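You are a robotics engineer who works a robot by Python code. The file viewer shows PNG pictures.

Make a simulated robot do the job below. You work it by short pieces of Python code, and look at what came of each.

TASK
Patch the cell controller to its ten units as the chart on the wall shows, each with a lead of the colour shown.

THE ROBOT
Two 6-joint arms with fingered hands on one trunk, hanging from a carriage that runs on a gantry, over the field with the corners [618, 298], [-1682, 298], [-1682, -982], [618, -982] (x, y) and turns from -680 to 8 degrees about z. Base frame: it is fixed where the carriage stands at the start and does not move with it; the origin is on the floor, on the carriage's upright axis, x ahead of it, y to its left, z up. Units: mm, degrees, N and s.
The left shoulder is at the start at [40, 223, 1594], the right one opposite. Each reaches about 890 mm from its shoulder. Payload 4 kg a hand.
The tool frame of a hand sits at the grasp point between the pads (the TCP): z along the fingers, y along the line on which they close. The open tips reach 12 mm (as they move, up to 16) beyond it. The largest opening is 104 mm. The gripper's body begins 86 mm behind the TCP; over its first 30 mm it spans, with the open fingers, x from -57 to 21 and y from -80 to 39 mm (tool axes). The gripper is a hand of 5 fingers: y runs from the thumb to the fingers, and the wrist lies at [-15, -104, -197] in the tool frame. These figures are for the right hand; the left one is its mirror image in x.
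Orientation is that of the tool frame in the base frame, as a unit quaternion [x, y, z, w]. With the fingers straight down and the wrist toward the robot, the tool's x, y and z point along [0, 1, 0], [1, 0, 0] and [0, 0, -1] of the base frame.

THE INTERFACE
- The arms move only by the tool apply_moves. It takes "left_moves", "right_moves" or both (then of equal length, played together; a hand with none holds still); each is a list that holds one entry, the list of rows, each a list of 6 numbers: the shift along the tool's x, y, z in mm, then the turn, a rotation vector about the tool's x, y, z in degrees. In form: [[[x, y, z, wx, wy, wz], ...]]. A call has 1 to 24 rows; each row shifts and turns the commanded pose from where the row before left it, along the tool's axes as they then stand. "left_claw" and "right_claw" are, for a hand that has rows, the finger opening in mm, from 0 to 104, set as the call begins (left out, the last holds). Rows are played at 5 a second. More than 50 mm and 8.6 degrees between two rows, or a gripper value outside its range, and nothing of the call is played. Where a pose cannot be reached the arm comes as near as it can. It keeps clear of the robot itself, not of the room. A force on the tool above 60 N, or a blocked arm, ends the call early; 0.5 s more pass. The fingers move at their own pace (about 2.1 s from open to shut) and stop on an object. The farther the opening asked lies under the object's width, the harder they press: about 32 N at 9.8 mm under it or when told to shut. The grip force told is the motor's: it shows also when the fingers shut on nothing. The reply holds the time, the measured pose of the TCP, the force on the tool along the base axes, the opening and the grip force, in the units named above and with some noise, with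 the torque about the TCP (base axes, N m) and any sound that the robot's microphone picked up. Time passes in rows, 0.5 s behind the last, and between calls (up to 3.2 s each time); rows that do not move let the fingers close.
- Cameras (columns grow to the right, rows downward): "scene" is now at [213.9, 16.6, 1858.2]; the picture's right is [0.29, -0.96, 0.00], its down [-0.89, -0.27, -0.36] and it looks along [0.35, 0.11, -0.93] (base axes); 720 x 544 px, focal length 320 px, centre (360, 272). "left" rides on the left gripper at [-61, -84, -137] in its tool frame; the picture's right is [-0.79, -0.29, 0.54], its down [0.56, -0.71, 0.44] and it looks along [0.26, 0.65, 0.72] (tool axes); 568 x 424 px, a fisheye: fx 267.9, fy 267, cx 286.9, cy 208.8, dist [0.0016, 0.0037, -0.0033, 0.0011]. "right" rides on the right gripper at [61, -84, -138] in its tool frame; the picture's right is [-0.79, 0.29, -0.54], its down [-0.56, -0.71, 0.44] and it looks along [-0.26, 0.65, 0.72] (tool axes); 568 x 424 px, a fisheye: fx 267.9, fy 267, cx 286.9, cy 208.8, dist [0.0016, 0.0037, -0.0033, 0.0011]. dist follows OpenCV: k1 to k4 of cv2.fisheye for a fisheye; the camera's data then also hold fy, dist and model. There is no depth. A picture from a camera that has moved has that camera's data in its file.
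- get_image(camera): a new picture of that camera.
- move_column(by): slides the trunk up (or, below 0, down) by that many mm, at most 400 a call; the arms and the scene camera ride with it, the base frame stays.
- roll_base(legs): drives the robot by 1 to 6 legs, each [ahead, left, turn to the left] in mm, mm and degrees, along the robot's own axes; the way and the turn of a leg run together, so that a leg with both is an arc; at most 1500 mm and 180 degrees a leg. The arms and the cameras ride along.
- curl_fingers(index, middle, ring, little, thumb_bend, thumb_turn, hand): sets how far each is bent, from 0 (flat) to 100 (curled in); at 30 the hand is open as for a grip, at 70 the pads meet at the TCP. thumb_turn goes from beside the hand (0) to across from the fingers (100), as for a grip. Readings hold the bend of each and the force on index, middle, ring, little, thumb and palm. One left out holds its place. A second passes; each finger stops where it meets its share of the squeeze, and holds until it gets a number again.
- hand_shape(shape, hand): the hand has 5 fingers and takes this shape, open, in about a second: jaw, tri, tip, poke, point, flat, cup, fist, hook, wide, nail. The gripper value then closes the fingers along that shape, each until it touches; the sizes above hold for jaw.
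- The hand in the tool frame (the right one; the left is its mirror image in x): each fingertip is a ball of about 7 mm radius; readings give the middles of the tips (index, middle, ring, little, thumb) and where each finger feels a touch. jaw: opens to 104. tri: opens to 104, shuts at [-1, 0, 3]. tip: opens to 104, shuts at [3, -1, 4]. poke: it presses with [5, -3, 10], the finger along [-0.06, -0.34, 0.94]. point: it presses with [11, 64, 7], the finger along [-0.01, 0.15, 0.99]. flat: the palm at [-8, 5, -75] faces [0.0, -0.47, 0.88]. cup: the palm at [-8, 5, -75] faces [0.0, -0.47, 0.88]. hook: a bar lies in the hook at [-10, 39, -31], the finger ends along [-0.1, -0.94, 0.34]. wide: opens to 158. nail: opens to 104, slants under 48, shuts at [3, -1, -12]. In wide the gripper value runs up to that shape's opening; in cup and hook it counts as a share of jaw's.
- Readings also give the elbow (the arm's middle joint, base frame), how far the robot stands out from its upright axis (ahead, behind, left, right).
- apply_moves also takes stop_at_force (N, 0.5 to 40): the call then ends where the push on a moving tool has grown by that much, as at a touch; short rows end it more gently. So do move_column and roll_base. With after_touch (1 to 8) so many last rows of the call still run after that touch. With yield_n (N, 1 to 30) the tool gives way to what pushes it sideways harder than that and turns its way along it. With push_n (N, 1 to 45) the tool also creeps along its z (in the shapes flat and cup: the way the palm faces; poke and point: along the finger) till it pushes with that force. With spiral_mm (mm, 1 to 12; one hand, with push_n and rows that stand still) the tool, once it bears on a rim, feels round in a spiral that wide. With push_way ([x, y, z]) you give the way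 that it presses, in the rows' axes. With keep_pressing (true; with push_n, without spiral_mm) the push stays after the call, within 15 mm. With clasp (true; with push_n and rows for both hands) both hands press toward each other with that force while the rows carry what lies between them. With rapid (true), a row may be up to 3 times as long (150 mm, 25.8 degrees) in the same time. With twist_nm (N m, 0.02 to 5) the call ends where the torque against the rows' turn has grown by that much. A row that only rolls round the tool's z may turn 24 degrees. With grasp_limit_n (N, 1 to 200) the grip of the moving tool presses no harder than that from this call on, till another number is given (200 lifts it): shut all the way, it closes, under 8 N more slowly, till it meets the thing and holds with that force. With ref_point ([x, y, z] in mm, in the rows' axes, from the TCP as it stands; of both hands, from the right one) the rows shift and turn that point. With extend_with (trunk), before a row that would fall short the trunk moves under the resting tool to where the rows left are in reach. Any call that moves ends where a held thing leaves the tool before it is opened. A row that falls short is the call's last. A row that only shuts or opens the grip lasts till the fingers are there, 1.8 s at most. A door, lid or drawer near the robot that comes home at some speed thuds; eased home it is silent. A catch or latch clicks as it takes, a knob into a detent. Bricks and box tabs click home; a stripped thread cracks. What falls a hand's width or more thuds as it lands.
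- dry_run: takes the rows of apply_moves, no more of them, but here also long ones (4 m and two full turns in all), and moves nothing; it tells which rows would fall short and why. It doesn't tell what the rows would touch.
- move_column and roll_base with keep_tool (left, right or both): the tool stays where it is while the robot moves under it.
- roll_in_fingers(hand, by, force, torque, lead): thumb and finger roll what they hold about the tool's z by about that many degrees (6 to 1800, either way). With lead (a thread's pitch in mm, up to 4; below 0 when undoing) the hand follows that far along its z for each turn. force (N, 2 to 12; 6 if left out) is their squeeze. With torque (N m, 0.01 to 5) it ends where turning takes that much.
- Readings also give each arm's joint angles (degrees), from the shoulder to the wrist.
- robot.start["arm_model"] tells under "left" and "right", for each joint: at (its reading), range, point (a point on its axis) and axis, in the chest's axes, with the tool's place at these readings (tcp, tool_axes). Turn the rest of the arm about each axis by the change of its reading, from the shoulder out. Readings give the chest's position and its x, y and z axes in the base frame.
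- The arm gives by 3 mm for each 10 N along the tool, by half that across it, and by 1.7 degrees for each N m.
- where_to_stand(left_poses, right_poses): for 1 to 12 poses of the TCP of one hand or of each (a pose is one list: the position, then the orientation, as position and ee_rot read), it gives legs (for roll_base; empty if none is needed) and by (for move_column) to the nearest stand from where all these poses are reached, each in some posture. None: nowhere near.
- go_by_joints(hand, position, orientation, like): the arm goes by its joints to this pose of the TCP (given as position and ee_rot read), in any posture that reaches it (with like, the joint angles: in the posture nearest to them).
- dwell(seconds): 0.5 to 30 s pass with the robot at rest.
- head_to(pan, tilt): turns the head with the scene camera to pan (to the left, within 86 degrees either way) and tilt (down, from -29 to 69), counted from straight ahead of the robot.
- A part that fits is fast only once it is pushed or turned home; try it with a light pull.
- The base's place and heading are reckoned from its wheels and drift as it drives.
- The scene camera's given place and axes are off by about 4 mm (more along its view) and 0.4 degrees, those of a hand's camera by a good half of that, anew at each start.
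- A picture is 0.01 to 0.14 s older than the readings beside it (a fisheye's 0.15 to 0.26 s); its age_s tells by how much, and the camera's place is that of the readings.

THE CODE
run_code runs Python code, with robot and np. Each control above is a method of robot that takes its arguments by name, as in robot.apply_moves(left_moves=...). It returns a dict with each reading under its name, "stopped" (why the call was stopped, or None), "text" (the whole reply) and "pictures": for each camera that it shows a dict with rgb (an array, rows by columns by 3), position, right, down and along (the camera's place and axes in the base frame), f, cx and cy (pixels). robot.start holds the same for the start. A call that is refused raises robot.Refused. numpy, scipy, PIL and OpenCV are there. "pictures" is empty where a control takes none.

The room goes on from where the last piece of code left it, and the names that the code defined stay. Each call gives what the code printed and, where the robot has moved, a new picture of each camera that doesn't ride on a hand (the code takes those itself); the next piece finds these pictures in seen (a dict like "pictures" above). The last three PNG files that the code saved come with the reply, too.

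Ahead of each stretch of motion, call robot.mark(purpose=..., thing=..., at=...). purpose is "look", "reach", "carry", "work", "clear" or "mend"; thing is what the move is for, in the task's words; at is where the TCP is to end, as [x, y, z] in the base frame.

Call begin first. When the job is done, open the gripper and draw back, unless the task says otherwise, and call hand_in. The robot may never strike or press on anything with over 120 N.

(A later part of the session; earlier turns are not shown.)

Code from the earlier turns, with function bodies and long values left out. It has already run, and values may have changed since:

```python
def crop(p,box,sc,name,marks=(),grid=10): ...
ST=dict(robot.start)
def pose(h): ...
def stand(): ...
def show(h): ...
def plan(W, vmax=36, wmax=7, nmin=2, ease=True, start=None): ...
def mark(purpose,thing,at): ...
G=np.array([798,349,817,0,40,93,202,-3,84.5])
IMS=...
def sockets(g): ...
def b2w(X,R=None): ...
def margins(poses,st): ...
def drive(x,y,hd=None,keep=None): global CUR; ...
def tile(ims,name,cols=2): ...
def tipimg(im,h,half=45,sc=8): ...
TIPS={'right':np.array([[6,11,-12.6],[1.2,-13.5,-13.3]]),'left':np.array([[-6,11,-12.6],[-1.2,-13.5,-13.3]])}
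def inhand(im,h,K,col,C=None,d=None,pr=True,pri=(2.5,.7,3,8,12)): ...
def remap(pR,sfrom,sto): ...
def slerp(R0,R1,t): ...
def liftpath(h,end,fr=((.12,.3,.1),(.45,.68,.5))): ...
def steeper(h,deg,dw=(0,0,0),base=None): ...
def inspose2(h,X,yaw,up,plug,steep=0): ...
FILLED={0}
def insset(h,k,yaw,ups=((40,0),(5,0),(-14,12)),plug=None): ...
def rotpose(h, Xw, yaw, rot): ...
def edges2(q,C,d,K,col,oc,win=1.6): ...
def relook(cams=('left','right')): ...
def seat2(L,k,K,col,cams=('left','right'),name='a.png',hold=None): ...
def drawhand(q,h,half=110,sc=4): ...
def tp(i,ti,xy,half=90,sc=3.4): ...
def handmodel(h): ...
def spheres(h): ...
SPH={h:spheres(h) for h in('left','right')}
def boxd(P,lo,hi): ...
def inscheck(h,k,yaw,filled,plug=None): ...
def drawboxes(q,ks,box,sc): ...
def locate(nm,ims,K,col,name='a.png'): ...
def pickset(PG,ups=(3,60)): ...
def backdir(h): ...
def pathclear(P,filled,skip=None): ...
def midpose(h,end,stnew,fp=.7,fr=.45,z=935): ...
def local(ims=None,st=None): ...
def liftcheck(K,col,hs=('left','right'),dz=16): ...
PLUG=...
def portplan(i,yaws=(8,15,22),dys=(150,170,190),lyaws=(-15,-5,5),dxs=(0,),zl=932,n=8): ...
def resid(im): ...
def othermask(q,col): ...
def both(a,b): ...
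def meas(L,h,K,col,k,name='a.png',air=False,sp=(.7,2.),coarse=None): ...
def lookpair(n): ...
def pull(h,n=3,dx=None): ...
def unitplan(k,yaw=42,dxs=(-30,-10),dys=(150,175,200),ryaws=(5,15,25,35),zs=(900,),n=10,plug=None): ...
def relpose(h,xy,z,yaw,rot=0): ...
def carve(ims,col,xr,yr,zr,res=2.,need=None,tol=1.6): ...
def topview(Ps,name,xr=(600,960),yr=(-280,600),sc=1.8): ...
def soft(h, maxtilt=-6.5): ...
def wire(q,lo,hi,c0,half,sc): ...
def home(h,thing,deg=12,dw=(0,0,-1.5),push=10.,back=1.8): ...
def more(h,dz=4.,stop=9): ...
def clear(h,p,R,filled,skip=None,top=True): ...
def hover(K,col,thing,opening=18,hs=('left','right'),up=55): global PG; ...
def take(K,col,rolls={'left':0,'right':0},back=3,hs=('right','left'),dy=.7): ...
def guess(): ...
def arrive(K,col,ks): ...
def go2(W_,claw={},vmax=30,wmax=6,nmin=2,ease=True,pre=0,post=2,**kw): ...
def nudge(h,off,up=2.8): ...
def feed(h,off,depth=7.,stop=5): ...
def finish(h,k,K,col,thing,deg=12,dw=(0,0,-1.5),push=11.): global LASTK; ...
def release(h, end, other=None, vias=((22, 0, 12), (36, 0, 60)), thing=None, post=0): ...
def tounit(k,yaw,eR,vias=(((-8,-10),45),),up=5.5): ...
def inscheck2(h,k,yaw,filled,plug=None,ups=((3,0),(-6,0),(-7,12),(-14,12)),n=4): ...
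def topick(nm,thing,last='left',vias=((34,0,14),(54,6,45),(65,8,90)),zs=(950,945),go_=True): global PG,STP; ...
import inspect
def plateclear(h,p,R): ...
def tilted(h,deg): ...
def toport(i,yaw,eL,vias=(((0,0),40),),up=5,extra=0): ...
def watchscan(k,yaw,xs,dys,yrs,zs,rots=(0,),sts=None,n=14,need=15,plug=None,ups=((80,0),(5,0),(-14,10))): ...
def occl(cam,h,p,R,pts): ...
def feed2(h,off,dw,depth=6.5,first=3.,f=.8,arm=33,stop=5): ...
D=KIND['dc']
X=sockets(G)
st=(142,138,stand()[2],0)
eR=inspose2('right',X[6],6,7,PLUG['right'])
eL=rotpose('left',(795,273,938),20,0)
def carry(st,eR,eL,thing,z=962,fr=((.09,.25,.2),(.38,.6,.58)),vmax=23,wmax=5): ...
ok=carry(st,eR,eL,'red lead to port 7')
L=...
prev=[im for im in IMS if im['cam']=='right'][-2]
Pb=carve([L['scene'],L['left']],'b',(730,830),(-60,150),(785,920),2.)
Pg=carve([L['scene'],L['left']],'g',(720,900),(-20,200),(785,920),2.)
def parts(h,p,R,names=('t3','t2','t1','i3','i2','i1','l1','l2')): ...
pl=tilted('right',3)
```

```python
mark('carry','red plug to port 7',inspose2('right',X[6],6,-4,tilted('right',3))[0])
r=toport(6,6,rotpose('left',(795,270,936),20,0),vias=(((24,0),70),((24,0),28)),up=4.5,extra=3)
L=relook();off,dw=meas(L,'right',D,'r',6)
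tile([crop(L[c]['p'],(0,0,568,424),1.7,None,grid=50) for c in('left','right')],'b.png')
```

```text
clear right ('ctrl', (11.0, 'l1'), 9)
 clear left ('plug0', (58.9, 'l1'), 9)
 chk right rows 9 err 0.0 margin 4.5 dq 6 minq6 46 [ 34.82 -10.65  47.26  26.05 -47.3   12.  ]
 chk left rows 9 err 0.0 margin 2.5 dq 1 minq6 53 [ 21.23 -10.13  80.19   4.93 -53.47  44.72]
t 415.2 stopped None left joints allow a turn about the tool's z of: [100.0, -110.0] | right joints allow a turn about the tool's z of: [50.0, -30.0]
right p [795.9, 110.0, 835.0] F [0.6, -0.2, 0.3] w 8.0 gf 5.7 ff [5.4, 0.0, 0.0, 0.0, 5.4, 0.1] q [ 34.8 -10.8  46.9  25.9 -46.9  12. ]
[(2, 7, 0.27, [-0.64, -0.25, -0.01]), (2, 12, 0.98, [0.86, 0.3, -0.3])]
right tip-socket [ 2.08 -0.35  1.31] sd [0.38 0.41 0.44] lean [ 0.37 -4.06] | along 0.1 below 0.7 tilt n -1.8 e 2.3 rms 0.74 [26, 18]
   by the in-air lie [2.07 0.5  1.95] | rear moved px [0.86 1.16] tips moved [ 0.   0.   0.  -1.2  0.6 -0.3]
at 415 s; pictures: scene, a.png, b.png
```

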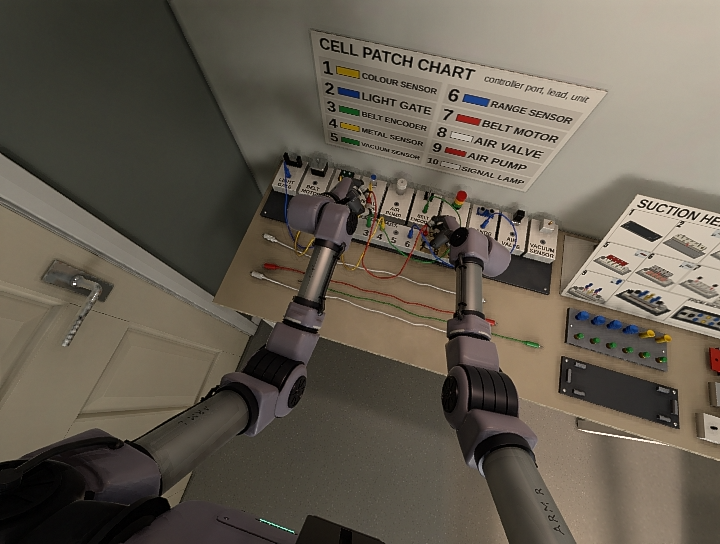

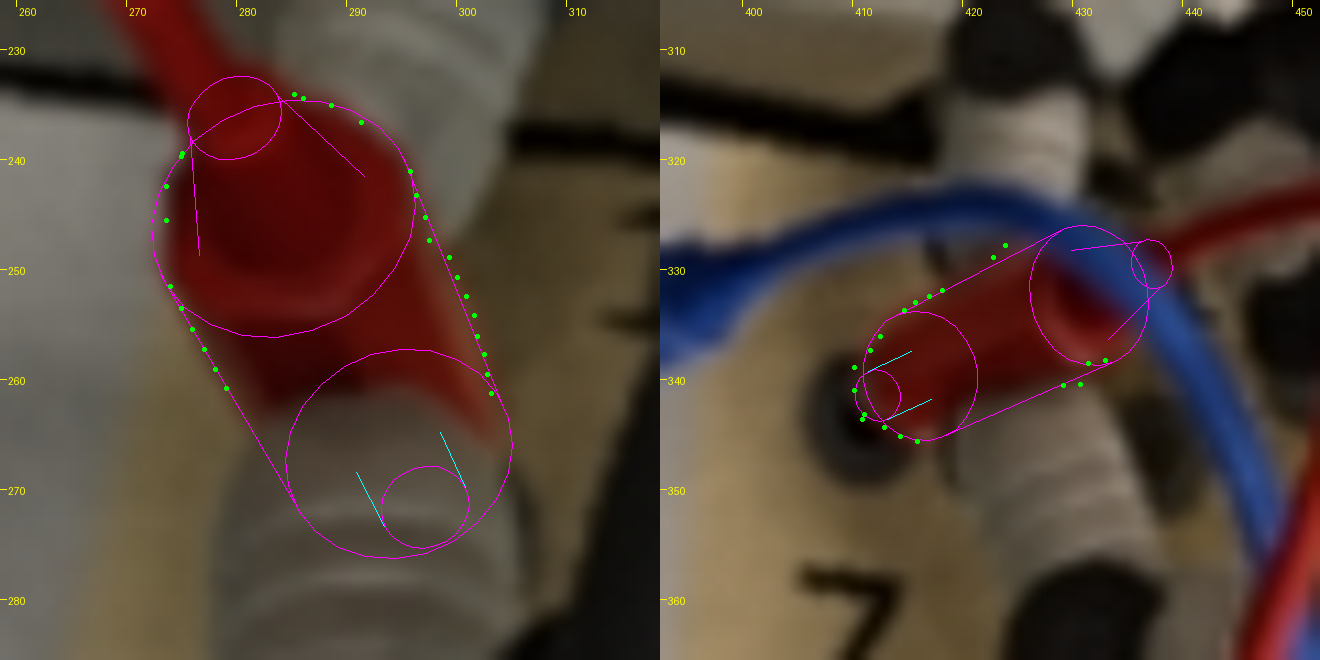

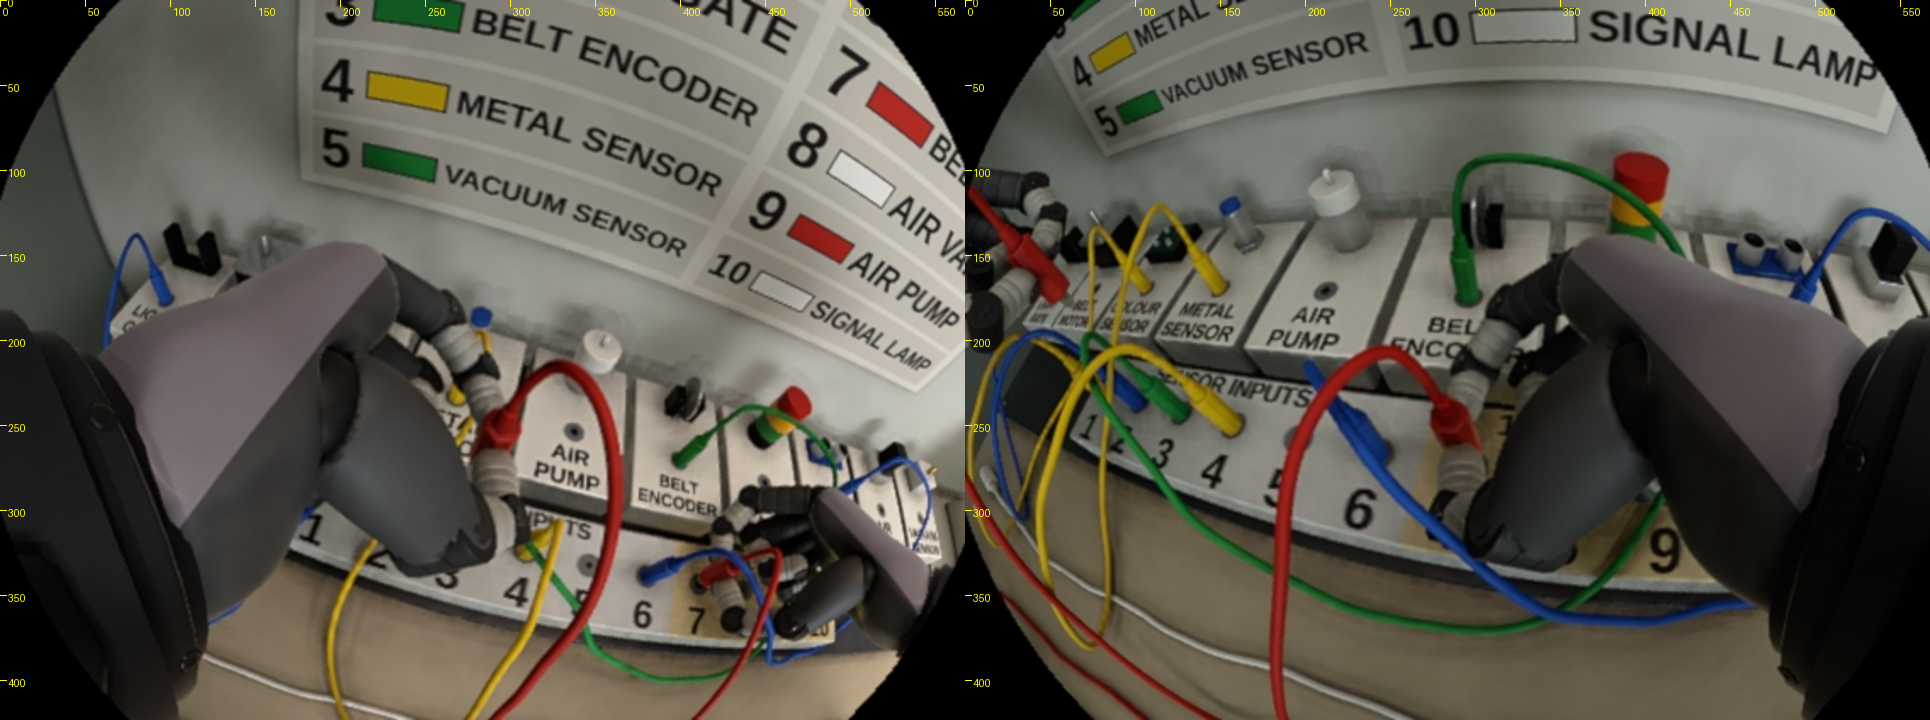

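```python
nudge('right',off+[0,.3,.2],2.0)
L=relook();off,dw=meas(L,'right',D,'r',6)
```

```text
t 415.9 stopped None right joints allow a turn about the tool's z of: [50.0, -30.0]
right p [794.7, 110.2, 835.6] F [-0.4, -0.4, 0.5] w 8.0 gf 5.4 ff [5.4, 0.0, 0.0, 0.0, 5.4, 0.1] q [ 34.1 -10.8  48.2  25.5 -47.4  12.3]
[(2, 7, 0.3, [-0.64, 0.03, -0.17]), (2, 11, 1.22, [0.28, -0.54, 0.59])]
right tip-socket [-0.07  1.73  2.53] sd [0.41 0.36 0.41] lean [ 0.93 -0.41] | along -0.0 below 1.4 tilt n 1.8 e 3.2 rms 0.81 [23, 18]
   by the in-air lie [-0.18  0.35  3.11] | rear moved px [0.85 1.06] tips moved [ 0.   0.   0.  -1.2  0.6 -0.3]
at 416 s; pictures: scene, a.png
```

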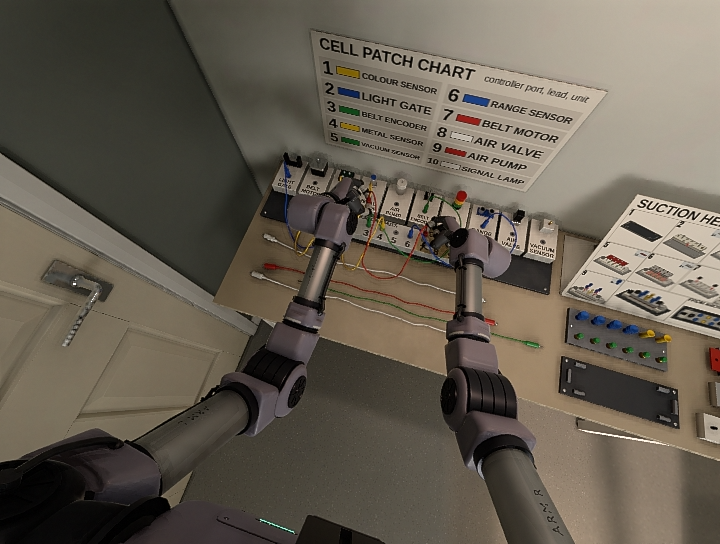

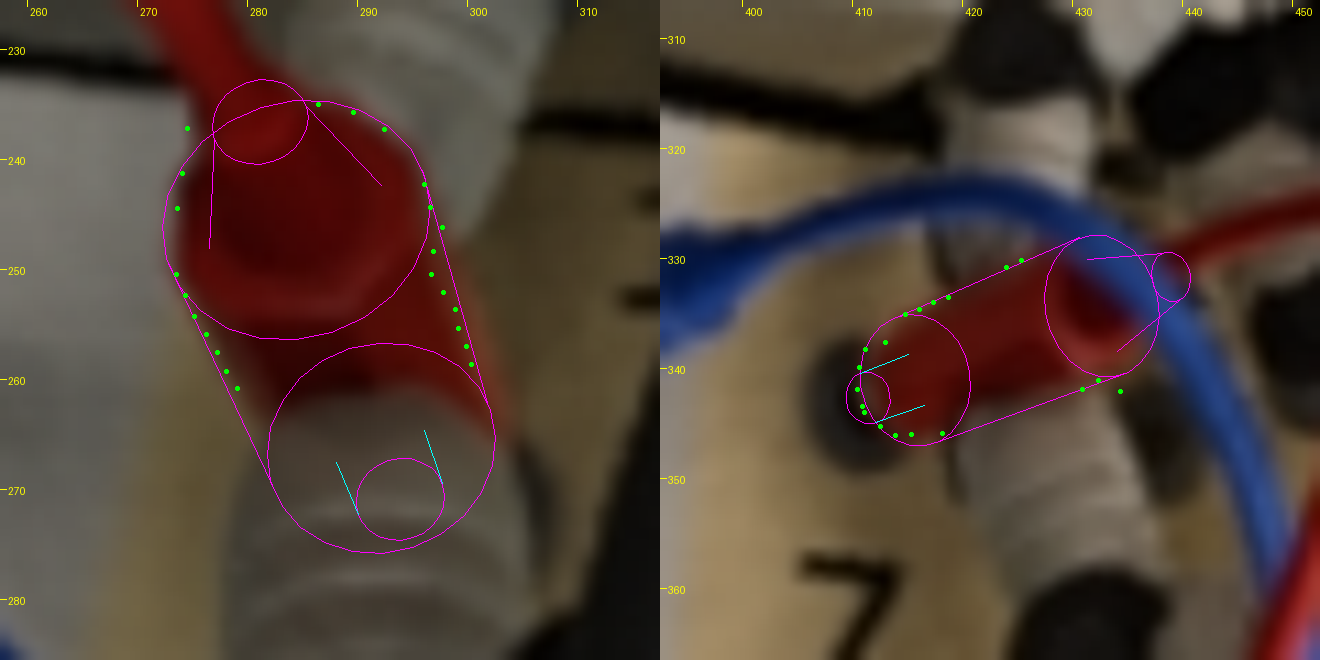

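```python
def lin(rgb,col):
    a=rgb.astype(np.float32);R,Gc,B=a[...,0],a[...,1],a[...,2]
    return {'y':(R+Gc)/2-B,'b':B-(R+Gc)/2,'g':Gc-(R+B)/2,'r':R-1.15*Gc,'w':(R+Gc+B)/3}[col].astype(np.float32)
off,dw=meas(L,'right',D,'r',6)
```

```text
right tip-socket [-0.12  1.85  2.6 ] sd [0.42 0.37 0.41] lean [ 0.87 -0.18] | along -0.1 below 1.5 tilt n 2.0 e 3.1 rms 0.81 [23, 18]
   by the in-air lie [-0.18  0.35  3.11] | rear moved px [0.62 0.81] tips moved [ 0.   0.   0.  -1.2  0.6 -0.3]
at 416 s; pictures: a.png
```

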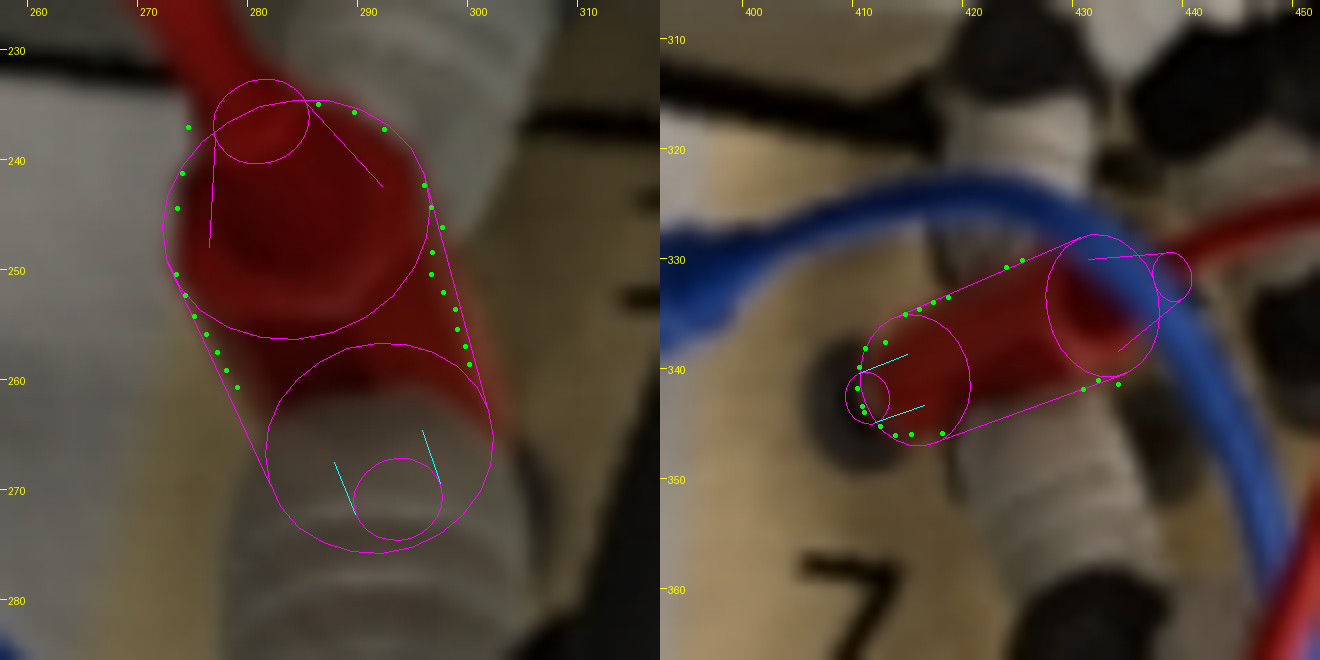

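```python
src=inspect.getsource(edges2).replace("if gl.max()>2 else gl*0\n","if gl.max()>2 else gl*0\n                if col=='r': g=np.clip(gl,0,None)\n")
open('/tmp/e2.py','w').write(src);exec(compile(src,'/tmp/e2.py','exec'),globals())
off,dw=meas(L,'right',D,'r',6)
```

```text
right tip-socket [ 0.23 -0.01  2.56] sd [0.35 0.32 0.4 ] lean [ 0.81 -3.12] | along 0.0 below 0.8 tilt n -0.9 e 2.8 rms 0.59 [26, 17]
   by the in-air lie [-0.18  0.35  3.11] | rear moved px [0.62 0.81] tips moved [ 0.   0.   0.  -1.2  0.6 -0.3]
at 416 s; pictures: a.png
```

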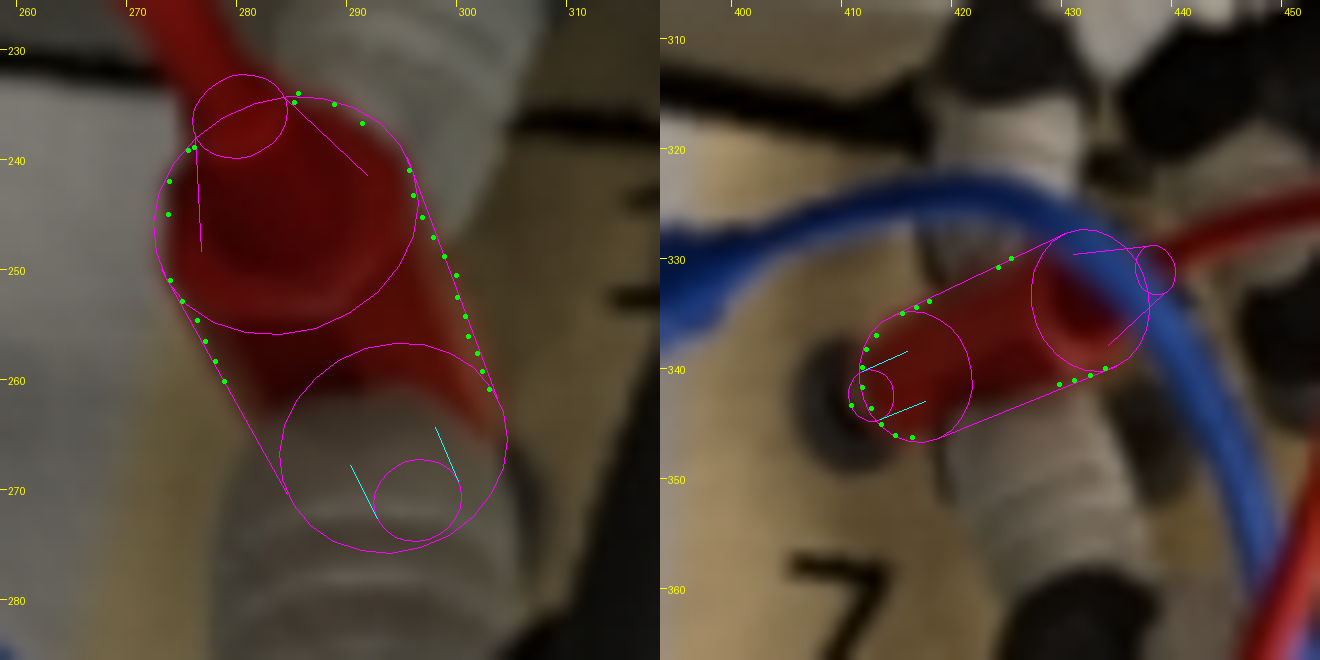

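```python
mark('work','red plug into port 7',pose('right')[0]+[0,0,-12])
r=feed('right',off*[.5,1,1]+[0,.15,0],depth=5.5)
L=relook();off,dw=meas(L,'right',D,'r',6,sp=(1.5,4))
```

```text
t 417.8 stopped None right joints allow a turn about the tool's z of: [50.0, -20.0]
right p [793.8, 108.6, 830.5] F [-0.8, -0.1, 4.0] w 8.3 gf 12.2 ff [8.3, 0.1, 0.1, 0.1, 9.6, 0.0] q [ 34.9 -10.6  45.9  26.5 -46.   11.4]
went 5.1 of 8.1
[(4, 7, 1.06, [-0.61, -0.17, -0.17]), (2, 10, 0.91, [0.6, -0.63, -0.3])]
right tip-socket [ 0.03 -0.62 -2.92] sd [0.39 0.33 0.43] lean [-1.99 -5.2 ] | along -0.6 below 0.2 tilt n -2.8 e -0.2 rms 0.61 [27, 21]
   by the in-air lie [ 0.89  0.91 -3.32] | rear moved px [ 0.34 -0.38] tips moved [ 0.6 -1.2  0.1 -1.2  0.6 -0.3]
at 418 s; pictures: scene, a.png
```

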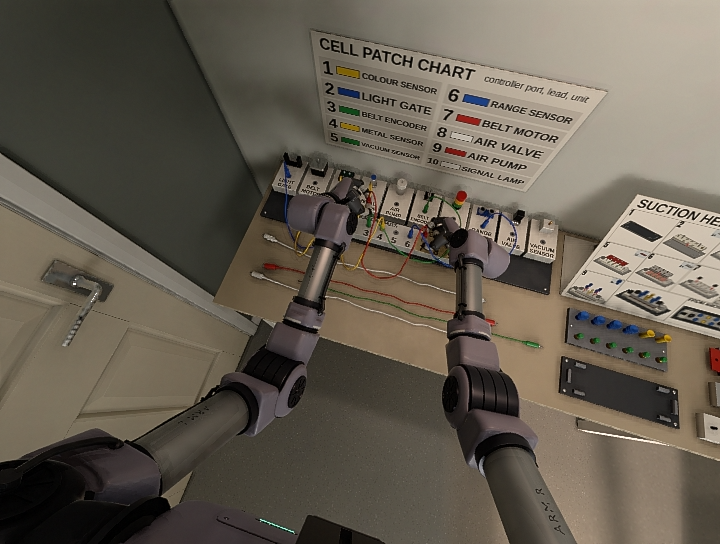

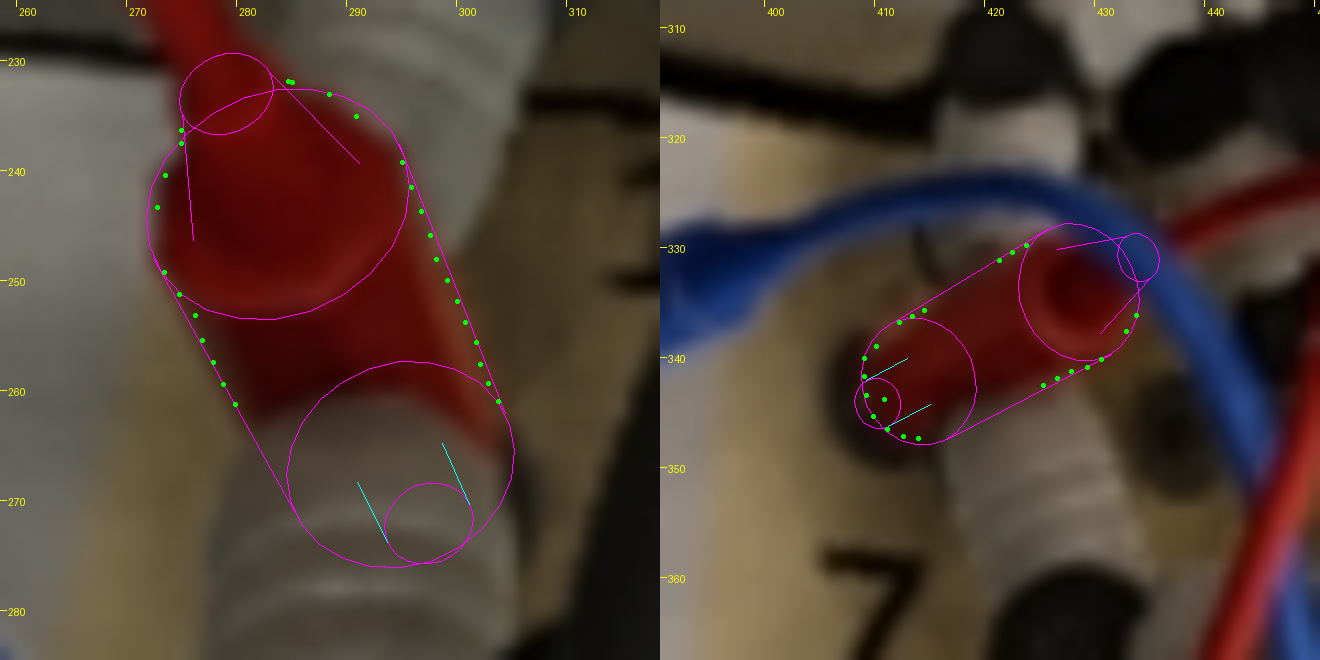

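```python
p,R=steeper('right',7,(-.7,-1.8,-1.2));print(clear('right',p+[0,0,-5.5],R,FILLED)[:3])
sn,L=finish('right',6,D,'r','red plug into port 7',7,(-.7,-1.8,-1.2),8.5)
print(sn,FILLED)
```

```text
[('ctrl', (5.4, 'l1')), ('units', (16.7, 'i2')), ('plug5', (27.0, 'i3'))]
 chk right rows 2 err 0.0 margin 3.3 dq 6 minq6 46 [ 33.44 -12.88  48.42  15.01 -46.29  15.12]
t 418.6 stopped None right joints allow a turn about the tool's z of: [50.0, -30.0]
right p [795.2, 108.5, 828.6] F [0.3, 2.4, 2.6] w 7.6 gf 19.8 ff [17.8, 0.0, 0.1, 0.0, 17.9, 0.1] q [ 34.1 -12.9  47.5  15.6 -46.2  14.9]
t 420.4 stopped None right joints allow a turn about the tool's z of: [50.0, -30.0]
right p [795.3, 106.9, 823.0] F [1.2, 2.8, 8.2] w 8.5 gf 20.1 ff [20.5, 0.1, 0.0, 0.1, 19.3, 0.1] q [ 34.3 -12.7  46.1  16.2 -44.8  14.1]
went 5.6 no snap
t 421.8 stopped None right joints allow a turn about the tool's z of: [50.0, -30.0] | heard: snap
right p [795.6, 107.5, 821.2] F [-1.7, -0.1, 11.9] w 9.2 gf 20.4 ff [19.8, 0.0, 0.0, 0.1, 22.2, 0.1] q [ 34.6 -12.7  45.3  16.3 -44.3  14. ]
t 423.2 stopped None right joints allow a turn about the tool's z of: [50.0, -30.0]
right p [790.6, 107.5, 827.0] F [1.7, -0.4, -3.3] w 5.2 gf 13.9 ff [13.9, 0.1, 0.0, 0.0, 12.1, 0.0] q [ 33.7 -13.   47.6  15.4 -46.   14.8]
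pull: rose 5.8 mean [2.55, 0.45, -3.24]
[(4, 7, 0.73, [-0.47, -0.13, -0.29]), (3, 12, 2.2, [-0.62, -0.32, 0.47])]
front face - socket [-0.08  0.16 -0.21] lean [ 4.   -2.56] rms 1.06 [38, 26]
True {0, 1, 2, 3, 5, 6, 10, 12, 13, 15, 17}
at 423 s; pictures: scene, a.png
```

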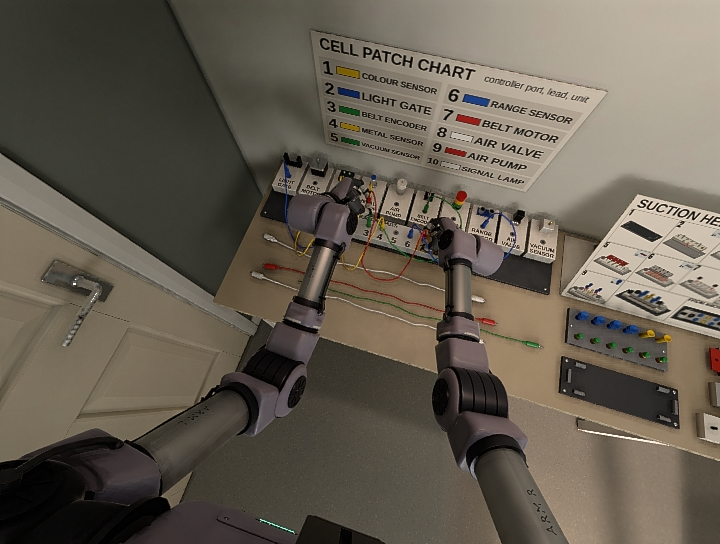

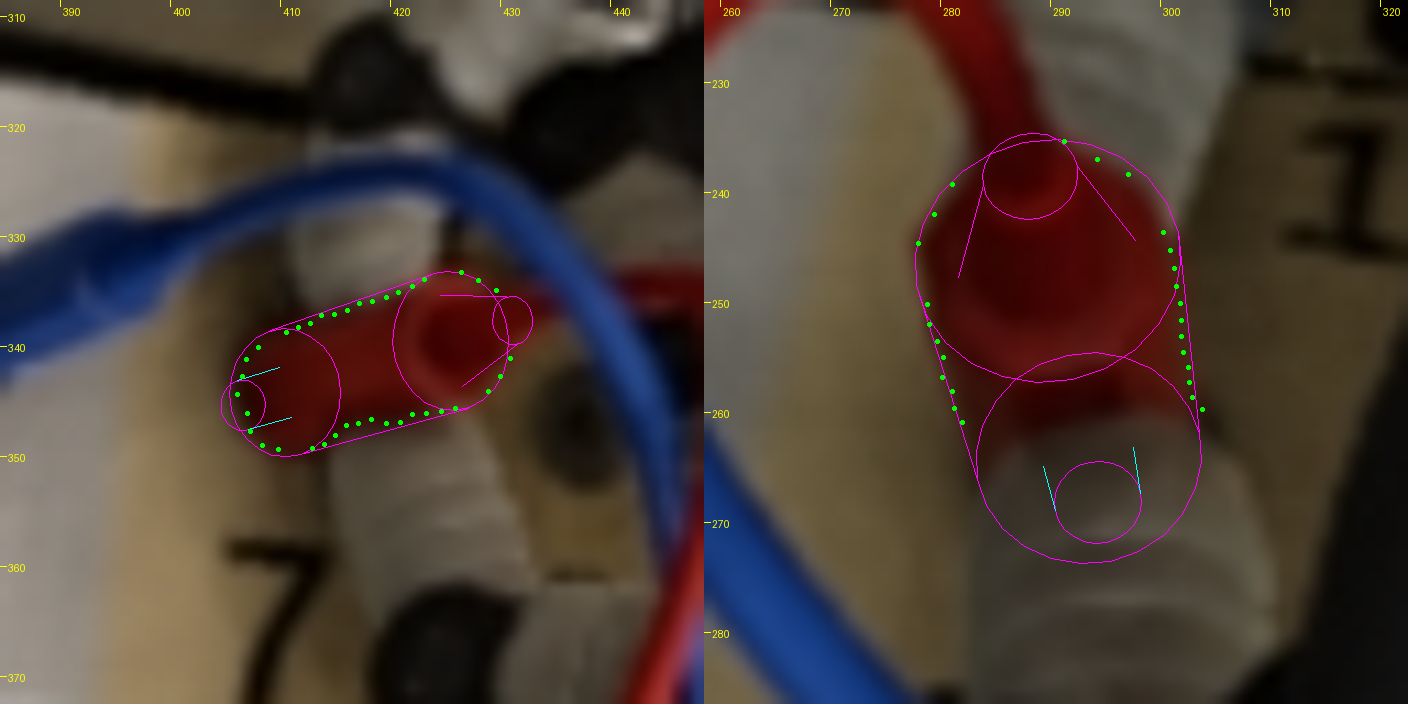

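```python
pl=soft('left');print(pl)
for yaw in(40,46,52): print(yaw,inscheck2('left',11,yaw,FILLED,tilted('left',2),((3,0),(-4,0),(-9.5,8)),5))
unitplan(11,46,dxs=(-30,-10),dys=(150,175),ryaws=(10,20,30),zs=(940,),n=8,plug=tilted('left',2))
```

```text
(array([15.24,  2.59,  8.94]), array([0.69, 0.16, 0.7 ]))
40 [('orn11', (-2.0, 'i2')), ('units', (5.3, 'l1')), ('orn10', (9.8, 'i1')), ('plug10', (13.5, 'r1')), ('plug12', (50.9, 't2'))]
46 [('orn11', (0.8, 'i2')), ('units', (5.3, 'l1')), ('orn10', (8.6, 'i1')), ('plug10', (19.6, 'm1')), ('plug12', (48.0, 't2'))]
52 [('orn11', (3.8, 'i2')), ('units', (5.3, 'l1')), ('orn10', (9.0, 'i1')), ('plug10', (22.0, 'i1')), ('plug12', (45.3, 't2'))]
(318, [190.0, 287.3, 1355.1, 0.0], 2.5, -10, 150, 940, 10, 3.8, [183.0, 265.0], ('wall', (41.5, 'i1')))
(323, [190.0, 287.3, 1355.1, 0.0], 2.5, -10, 150, 940, 20, 4.0, [195.0, 247.0], ('wall', (36.6, 'p3')))
(327, [230.0, 199.7, 1355.1, 7.3], 3.9, -10, 150, 940, 30, 5.1, [209.0, 231.0], ('wall', (23.6, 'p3')))
(328, [190.0, 257.3, 1355.1, 0.0], 4.8, -30, 150, 940, 20, 3.6, [204.0, 234.0], ('wall', (56.6, 'p3')))
(331, [230.0, 257.3, 1355.1, 0.0], 2.7, -30, 150, 940, 30, 2.4, [220.0, 220.0], ('wall', (43.6, 'p3')))
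(334, [190.0, 257.3, 1355.1, 0.0], 4.8, -10, 175, 940, 10, 3.4, [168.0, 261.0], ('wall', (41.5, 'i1')))
(339, [190.0, 287.3, 1355.1, 0.0], 2.5, -30, 175, 940, 10, 3.2, [175.0, 247.0], ('wall', (61.5, 'i1')))
(339, [190.0, 257.3, 1355.1, 0.0], 4.8, -10, 175, 940, 20, 3.7, [181.0, 241.0], ('wall', (36.6, 'p3')))
at 423 s; pictures: none, as the robot has not moved
```

```python
pl=tilted('left',2);z=stand()[2]
for st in[(x,y,z,0) for x in(185,200,215) for y in(215,235,255)]:
    m=margins(insset('left',11,52,((90,0),(5,0),(-9.5,8)),pl),st)
    print(st[:2],m,[(yr,dy,round(float(margins([('right',*rotpose('right',(870,457-dy,938),yr,0))],st)[0]),1)) for yr in(10,20) for dy in(150,175)],
      [(y,yaw,round(float(margins([('left',*rotpose('left',(850,y,955),yaw,0))],st)[0]),1)) for y in(450,) for yaw in(36,44)])
```

```text
(185, 215) [9.27 7.69 5.04] [(10, 150, -0.9), (10, 175, 0.6), (20, 150, -4.5), (20, 175, -1.9)] [(450, 36, 10.8), (450, 44, 7.7)]
(185, 235) [7.03 7.48 4.79] [(10, 150, 0.2), (10, 175, 1.8), (20, 150, -3.3), (20, 175, 2.0)] [(450, 36, 8.1), (450, 44, 5.0)]
(185, 255) [4.86 7.16 4.42] [(10, 150, 1.4), (10, 175, 3.2), (20, 150, 1.4), (20, 175, 3.6)] [(450, 36, 5.4), (450, 44, 2.4)]
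(200, 215) [8.25 9.74 7.47] [(10, 150, -3.5), (10, 175, -2.0), (20, 150, 1.7), (20, 175, 3.1)] [(450, 36, 10.1), (450, 44, 6.8)]
(200, 235) [5.91 7.84 7.23] [(10, 150, -2.3), (10, 175, -0.6), (20, 150, 2.8), (20, 175, 4.5)] [(450, 36, 7.2), (450, 44, 4.0)]
(200, 255) [3.62 5.99 6.45] [(10, 150, -1.0), (10, 175, 1.0), (20, 150, 4.1), (20, 175, 6.0)] [(450, 36, 4.4), (450, 44, 1.3)]
(215, 215) [7.25 8.64 8.7 ] [(10, 150, -4.6), (10, 175, -4.3), (20, 150, -0.7), (20, 175, 0.7)] [(450, 36, 9.3), (450, 44, 5.9)]
(215, 235) [4.79 6.63 6.8 ] [(10, 150, -4.7), (10, 175, -2.8), (20, 150, 0.4), (20, 175, 2.1)] [(450, 36, 6.3), (450, 44, 2.9)]
(215, 255) [2.4  4.68 4.98] [(10, 150, -3.2), (10, 175, -1.1), (20, 150, 1.8), (20, 175, 3.7)] [(450, 36, 3.3), (450, 44, 0.1)]
at 423 s; pictures: none, as the robot has not moved
```

```python
st=(195,245,stand()[2],0)
eR=relpose('right',(668,-15),952,18);eL=relpose('left',(655,203),956,40)
print(margins([('right',*eR),('left',*eL)],stand()))
r=release('right',eR,eL,vias=((16,0,6),(30,18,30),(34,22,78)),thing='red plug in port 7',post=1)
show('left');show('right')
if not r['stopped']:
    mark('carry','red plug to the belt motor',inspose2('left',X[11],52,5,pl)[0])
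    r=drive(st[0],st[1],0)
    if not r['stopped']:
        L=arrive(D,'r',(11,None));crop(L['scene']['p'],(250,130,570,330),5,'c.png',grid=20)
```

```text
[7.79 4.21]
 clear right ('ctrl', (11.9, 'l1'), 1)
 clear left ('plug0', (62.3, 'l1'), 1)
 chk right rows 9 err 0.0 margin 4.1 dq 4 minq6 48 [ 40.91 -10.84  54.85  31.4  -64.24   7.66]
 chk left rows 9 err 0.0 margin 2.6 dq 4 minq6 53 [ 19.58  -8.01  83.16 -11.6  -52.92  68.41]
t 426.7 stopped None left joints allow a turn about the tool's z of: [150.0, -130.0] | right joints allow a turn about the tool's z of: [60.0, -30.0]
left p [803.9, 342.1, 943.1] F [0.0, 0.1, 0.1] w 8.4 gf 5.3 ff [4.5, 0.1, 0.1, 0.0, 4.6, 0.1] q [ 19.5  -7.8  83.3 -11.7 -52.8  68.4]
right p [813.2, 134.3, 940.4] F [-0.8, 0.0, 0.3] w 23.1 gf 0.1 ff [0.1, 0.0, 0.0, 0.0, 0.1, 0.0] q [ 40.9 -11.1  54.9  31.1 -63.9   7.8]
t 428.2 stopped None 
stand [ 193.5   246.5  1354.8     0.12]
[(1, 4, 0.11, [-0.09, -0.1, 0.2]), (1, 15, 0.24, [0.49, 0.64, 0.29]), (6, 0, 0.41, [-0.28, -0.09, 0.01])]
left p [854.8, 448.3, 944.4] F [0.5, 0.1, -0.7] w 8.4 gf 5.5 ff [4.6, 0.1, 0.0, 0.0, 4.3, 0.0] q [ 19.5  -7.9  83.3 -11.7 -52.8  68.4]
left tip-socket [-34.11  -6.55 106.97] sd [0.36 0.4  0.26] lean [2.48 4.01] | along 4.3 below 2.5 tilt n -1.4 e 4.1 rms 0.60 [24, 29]
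left tip-socket [-34.04  -6.4  106.93] sd [0.36 0.41 0.26] lean [2.58 4.17] | along 4.3 below 2.5 tilt n -1.4 e 4.3 rms 0.60 [24, 29]
right p [861.0, 241.0, 941.2] F [0.0, -0.3, -0.1] w 23.1 gf 0.1 ff [0.0, 0.0, 0.0, 0.1, 0.0, 0.0] q [ 40.9 -11.1  54.9  31.1 -63.9   7.8]
at 428 s; pictures: scene, a.png, b.png, c.png
```

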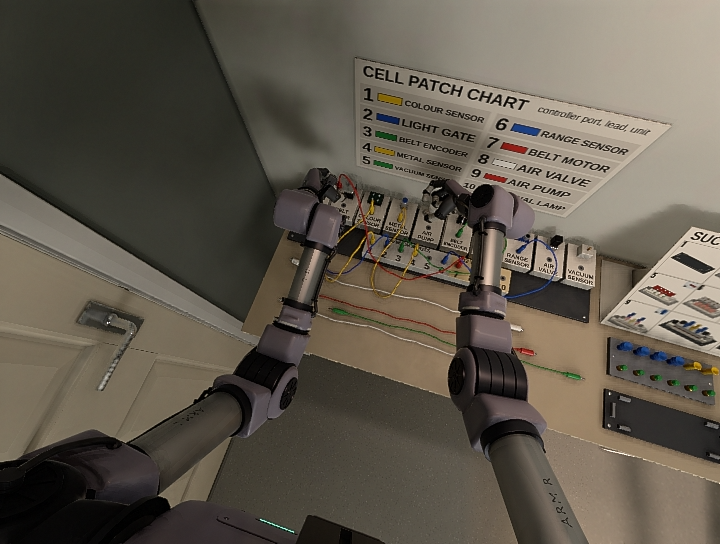

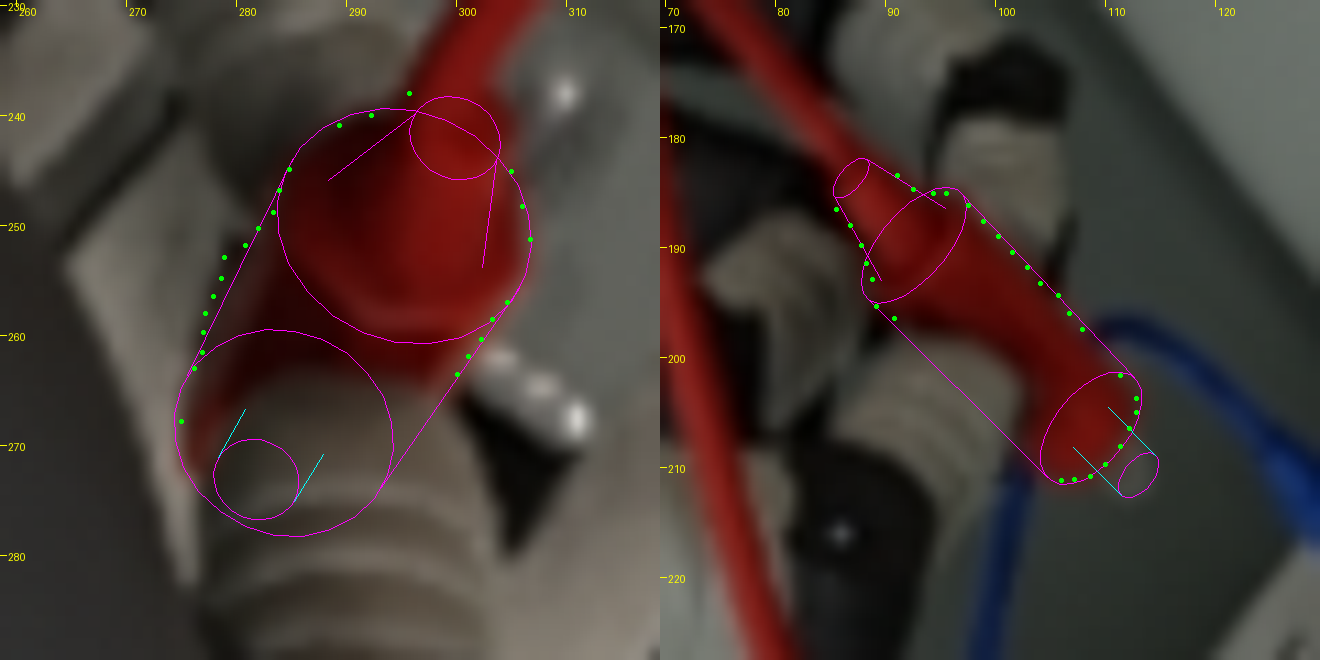

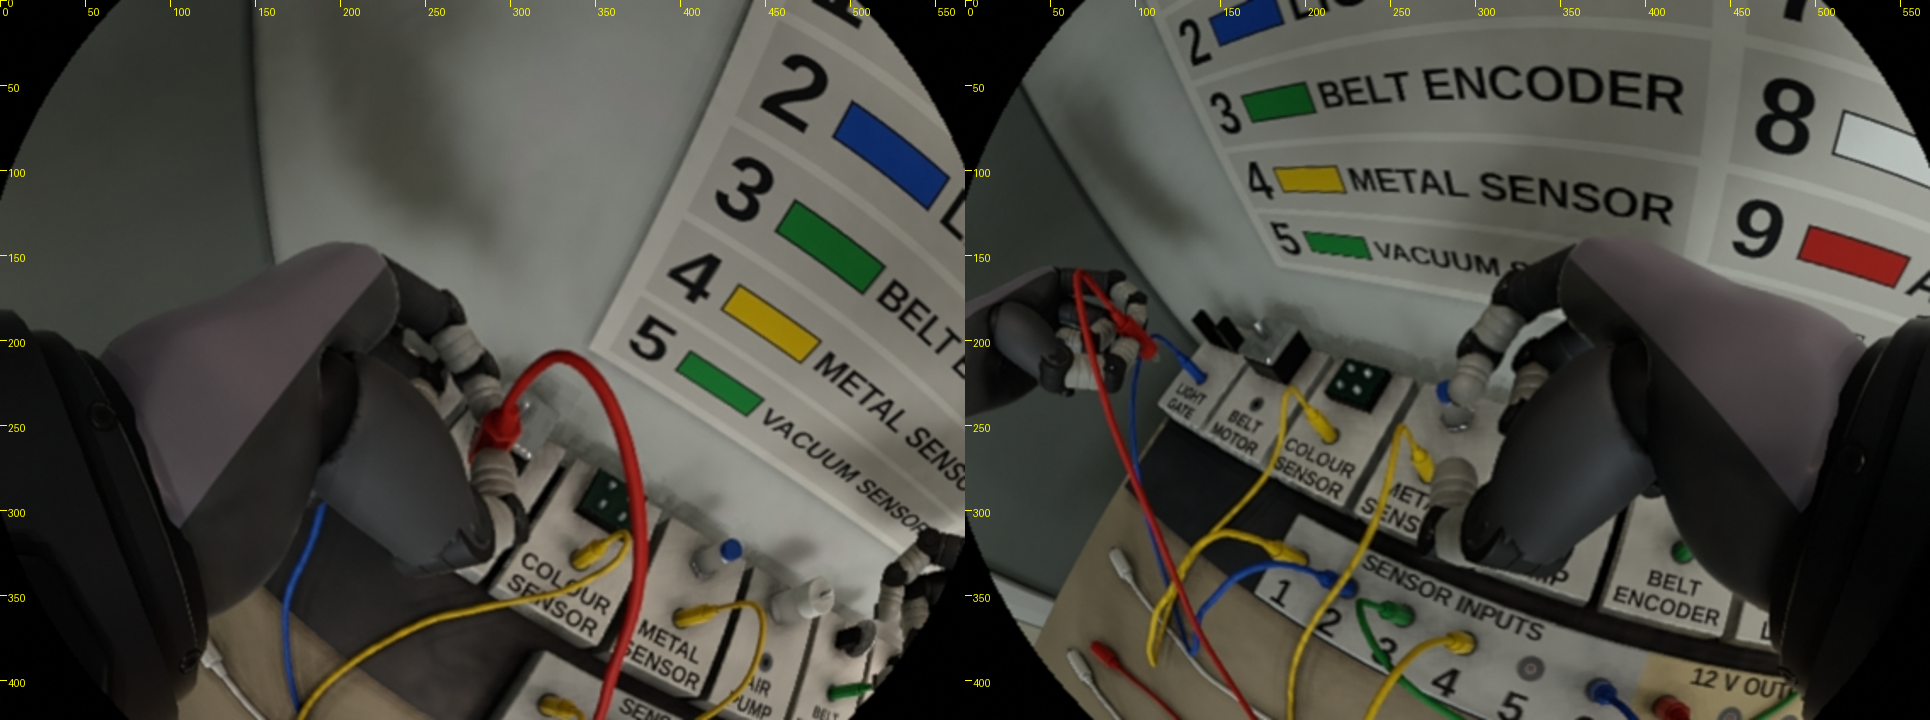

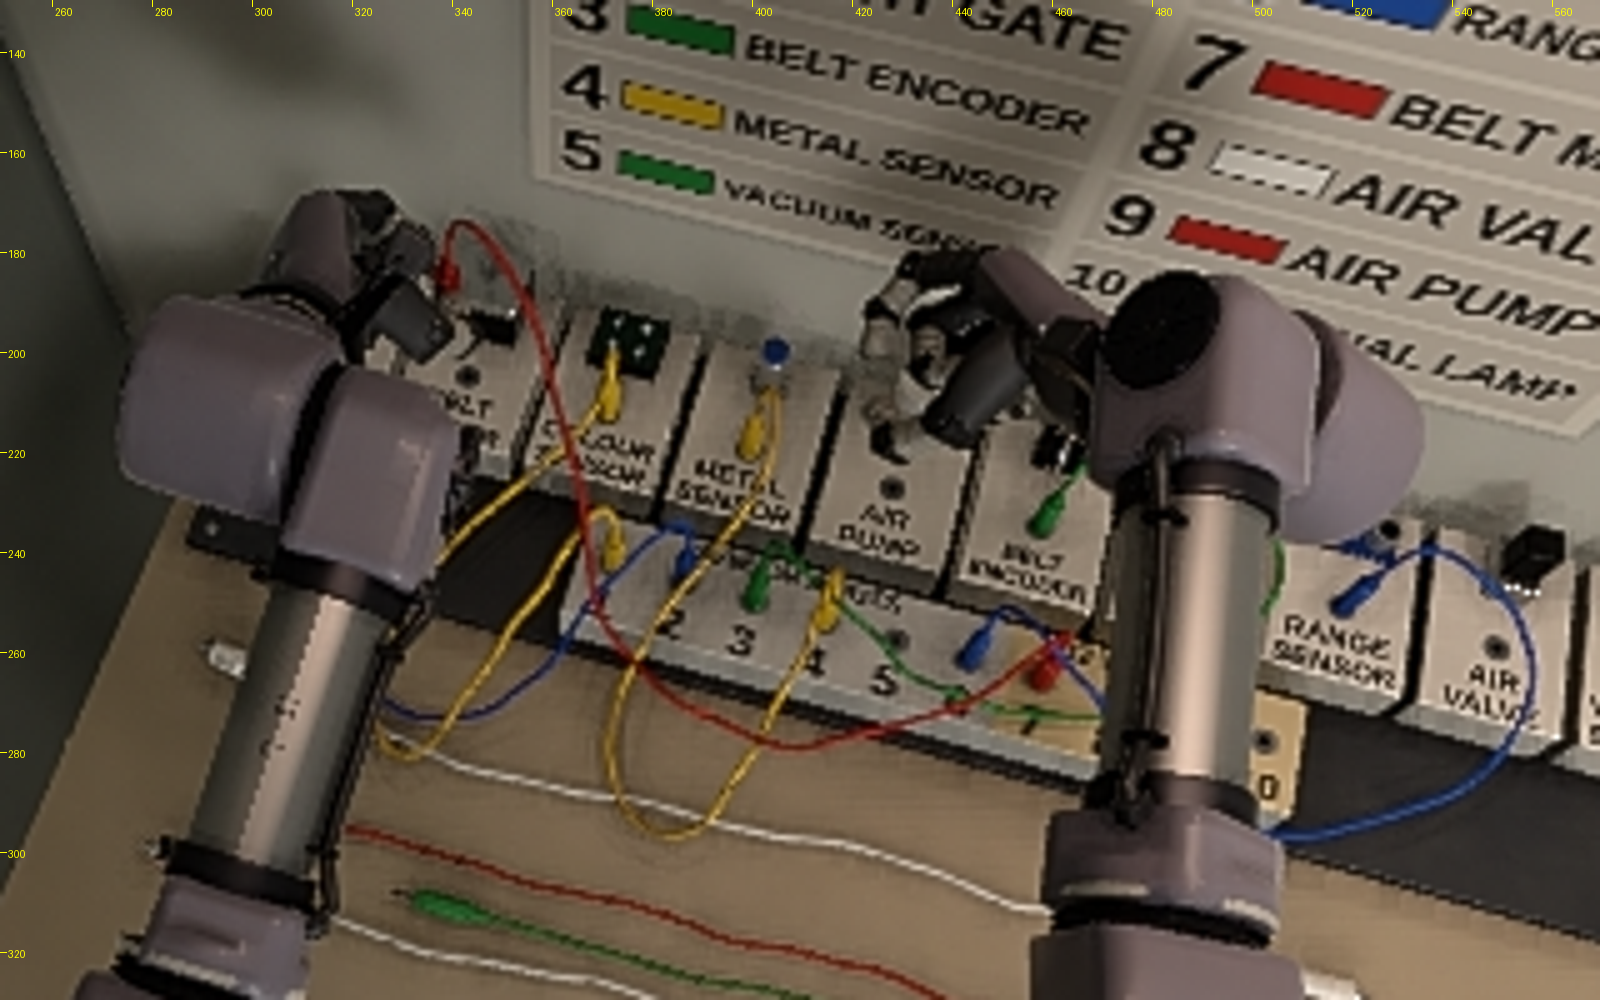

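```python
def tounit(k,yaw,eR,vias=(((-8,-10),45),),up=5.5,extra=0):
    X=sockets(G);pl=tilted('left',extra);eL=inspose2('left',X[k],yaw,up,pl)
    WL=[inspose2('left',X[k]+[v[0],v[1],0],yaw,u,pl) for v,u in vias]+[eL];Wp={'left':WL}
    if eR is not None:
        p,R=pose('right');n=len(WL);Wp['right']=[(p+(eR[0]-p)*s,slerp(R,eR[1],s)) for s in np.linspace(0,1,n+1)[1:]**.7]
    pathclear(plan(Wp,20,5),FILLED,k)
    r=go2(Wp,vmax=20,wmax=5);show('left');return r
print(inscheck2('left',11,52,FILLED,tilted('left',1),((3,0),(-4,0),(-9.5,8)),4))
eR=rotpose('right',(876,295,936),17,0);print(margins([('right',*eR)],stand()))
r=tounit(11,52,eR,vias=(((-12,-8),42),),up=5,extra=1)
L=relook(('left','right'));off,dw=meas(L,'left',D,'r',11)
tile([crop(L[c]['p'],(0,0,568,424),1.7,None,grid=50) for c in('left','right')],'b.png')
```

```text
[('units', (4.4, 'l1')), ('orn11', (4.8, 'i2')), ('orn10', (9.3, 'i1')), ('plug10', (20.8, 'i1'))]
[4.64]
 clear left ('orn11', (4.8, 'i2'), 8)
 clear right ('wall', (40.9, 'p3'), 8)
 chk left rows 8 err 0.0 margin 3.8 dq 7 minq6 34 [ 27.97  -6.91  49.1  -28.73 -33.77  98.25]
 chk right rows 8 err 0.0 margin 4.6 dq 4 minq6 52 [ 48.37 -16.03  36.62  29.16 -51.63   7.09]
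t 430.4 stopped None left joints allow a turn about the tool's z of: [30.0, -60.0] | right joints allow a turn about the tool's z of: [40.0, -10.0]
left p [888.3, 455.0, 841.4] F [-0.2, 0.0, -0.2] w 8.4 gf 5.1 ff [4.5, 0.1, 0.0, 0.0, 4.4, 0.0] q [ 27.5  -7.   49.6 -28.8 -33.9  98.2]
[(0, 1, 0.6, [0.12, -0.45, 0.3]), (2, 7, 1.04, [-0.64, 0.01, 1.25])]
left tip-socket [-1.47  1.27  5.29] sd [0.46 0.49 0.45] lean [-2.21 -0.39] | along 3.8 below 2.4 tilt n -2.0 e 2.5 rms 0.60 [25, 31]
   by the in-air lie [-0.86  1.2   4.32] | rear moved px [0.34 0.88] tips moved [0. 0. 0. 0. 0. 0.]
at 430 s; pictures: scene, a.png, b.png
```

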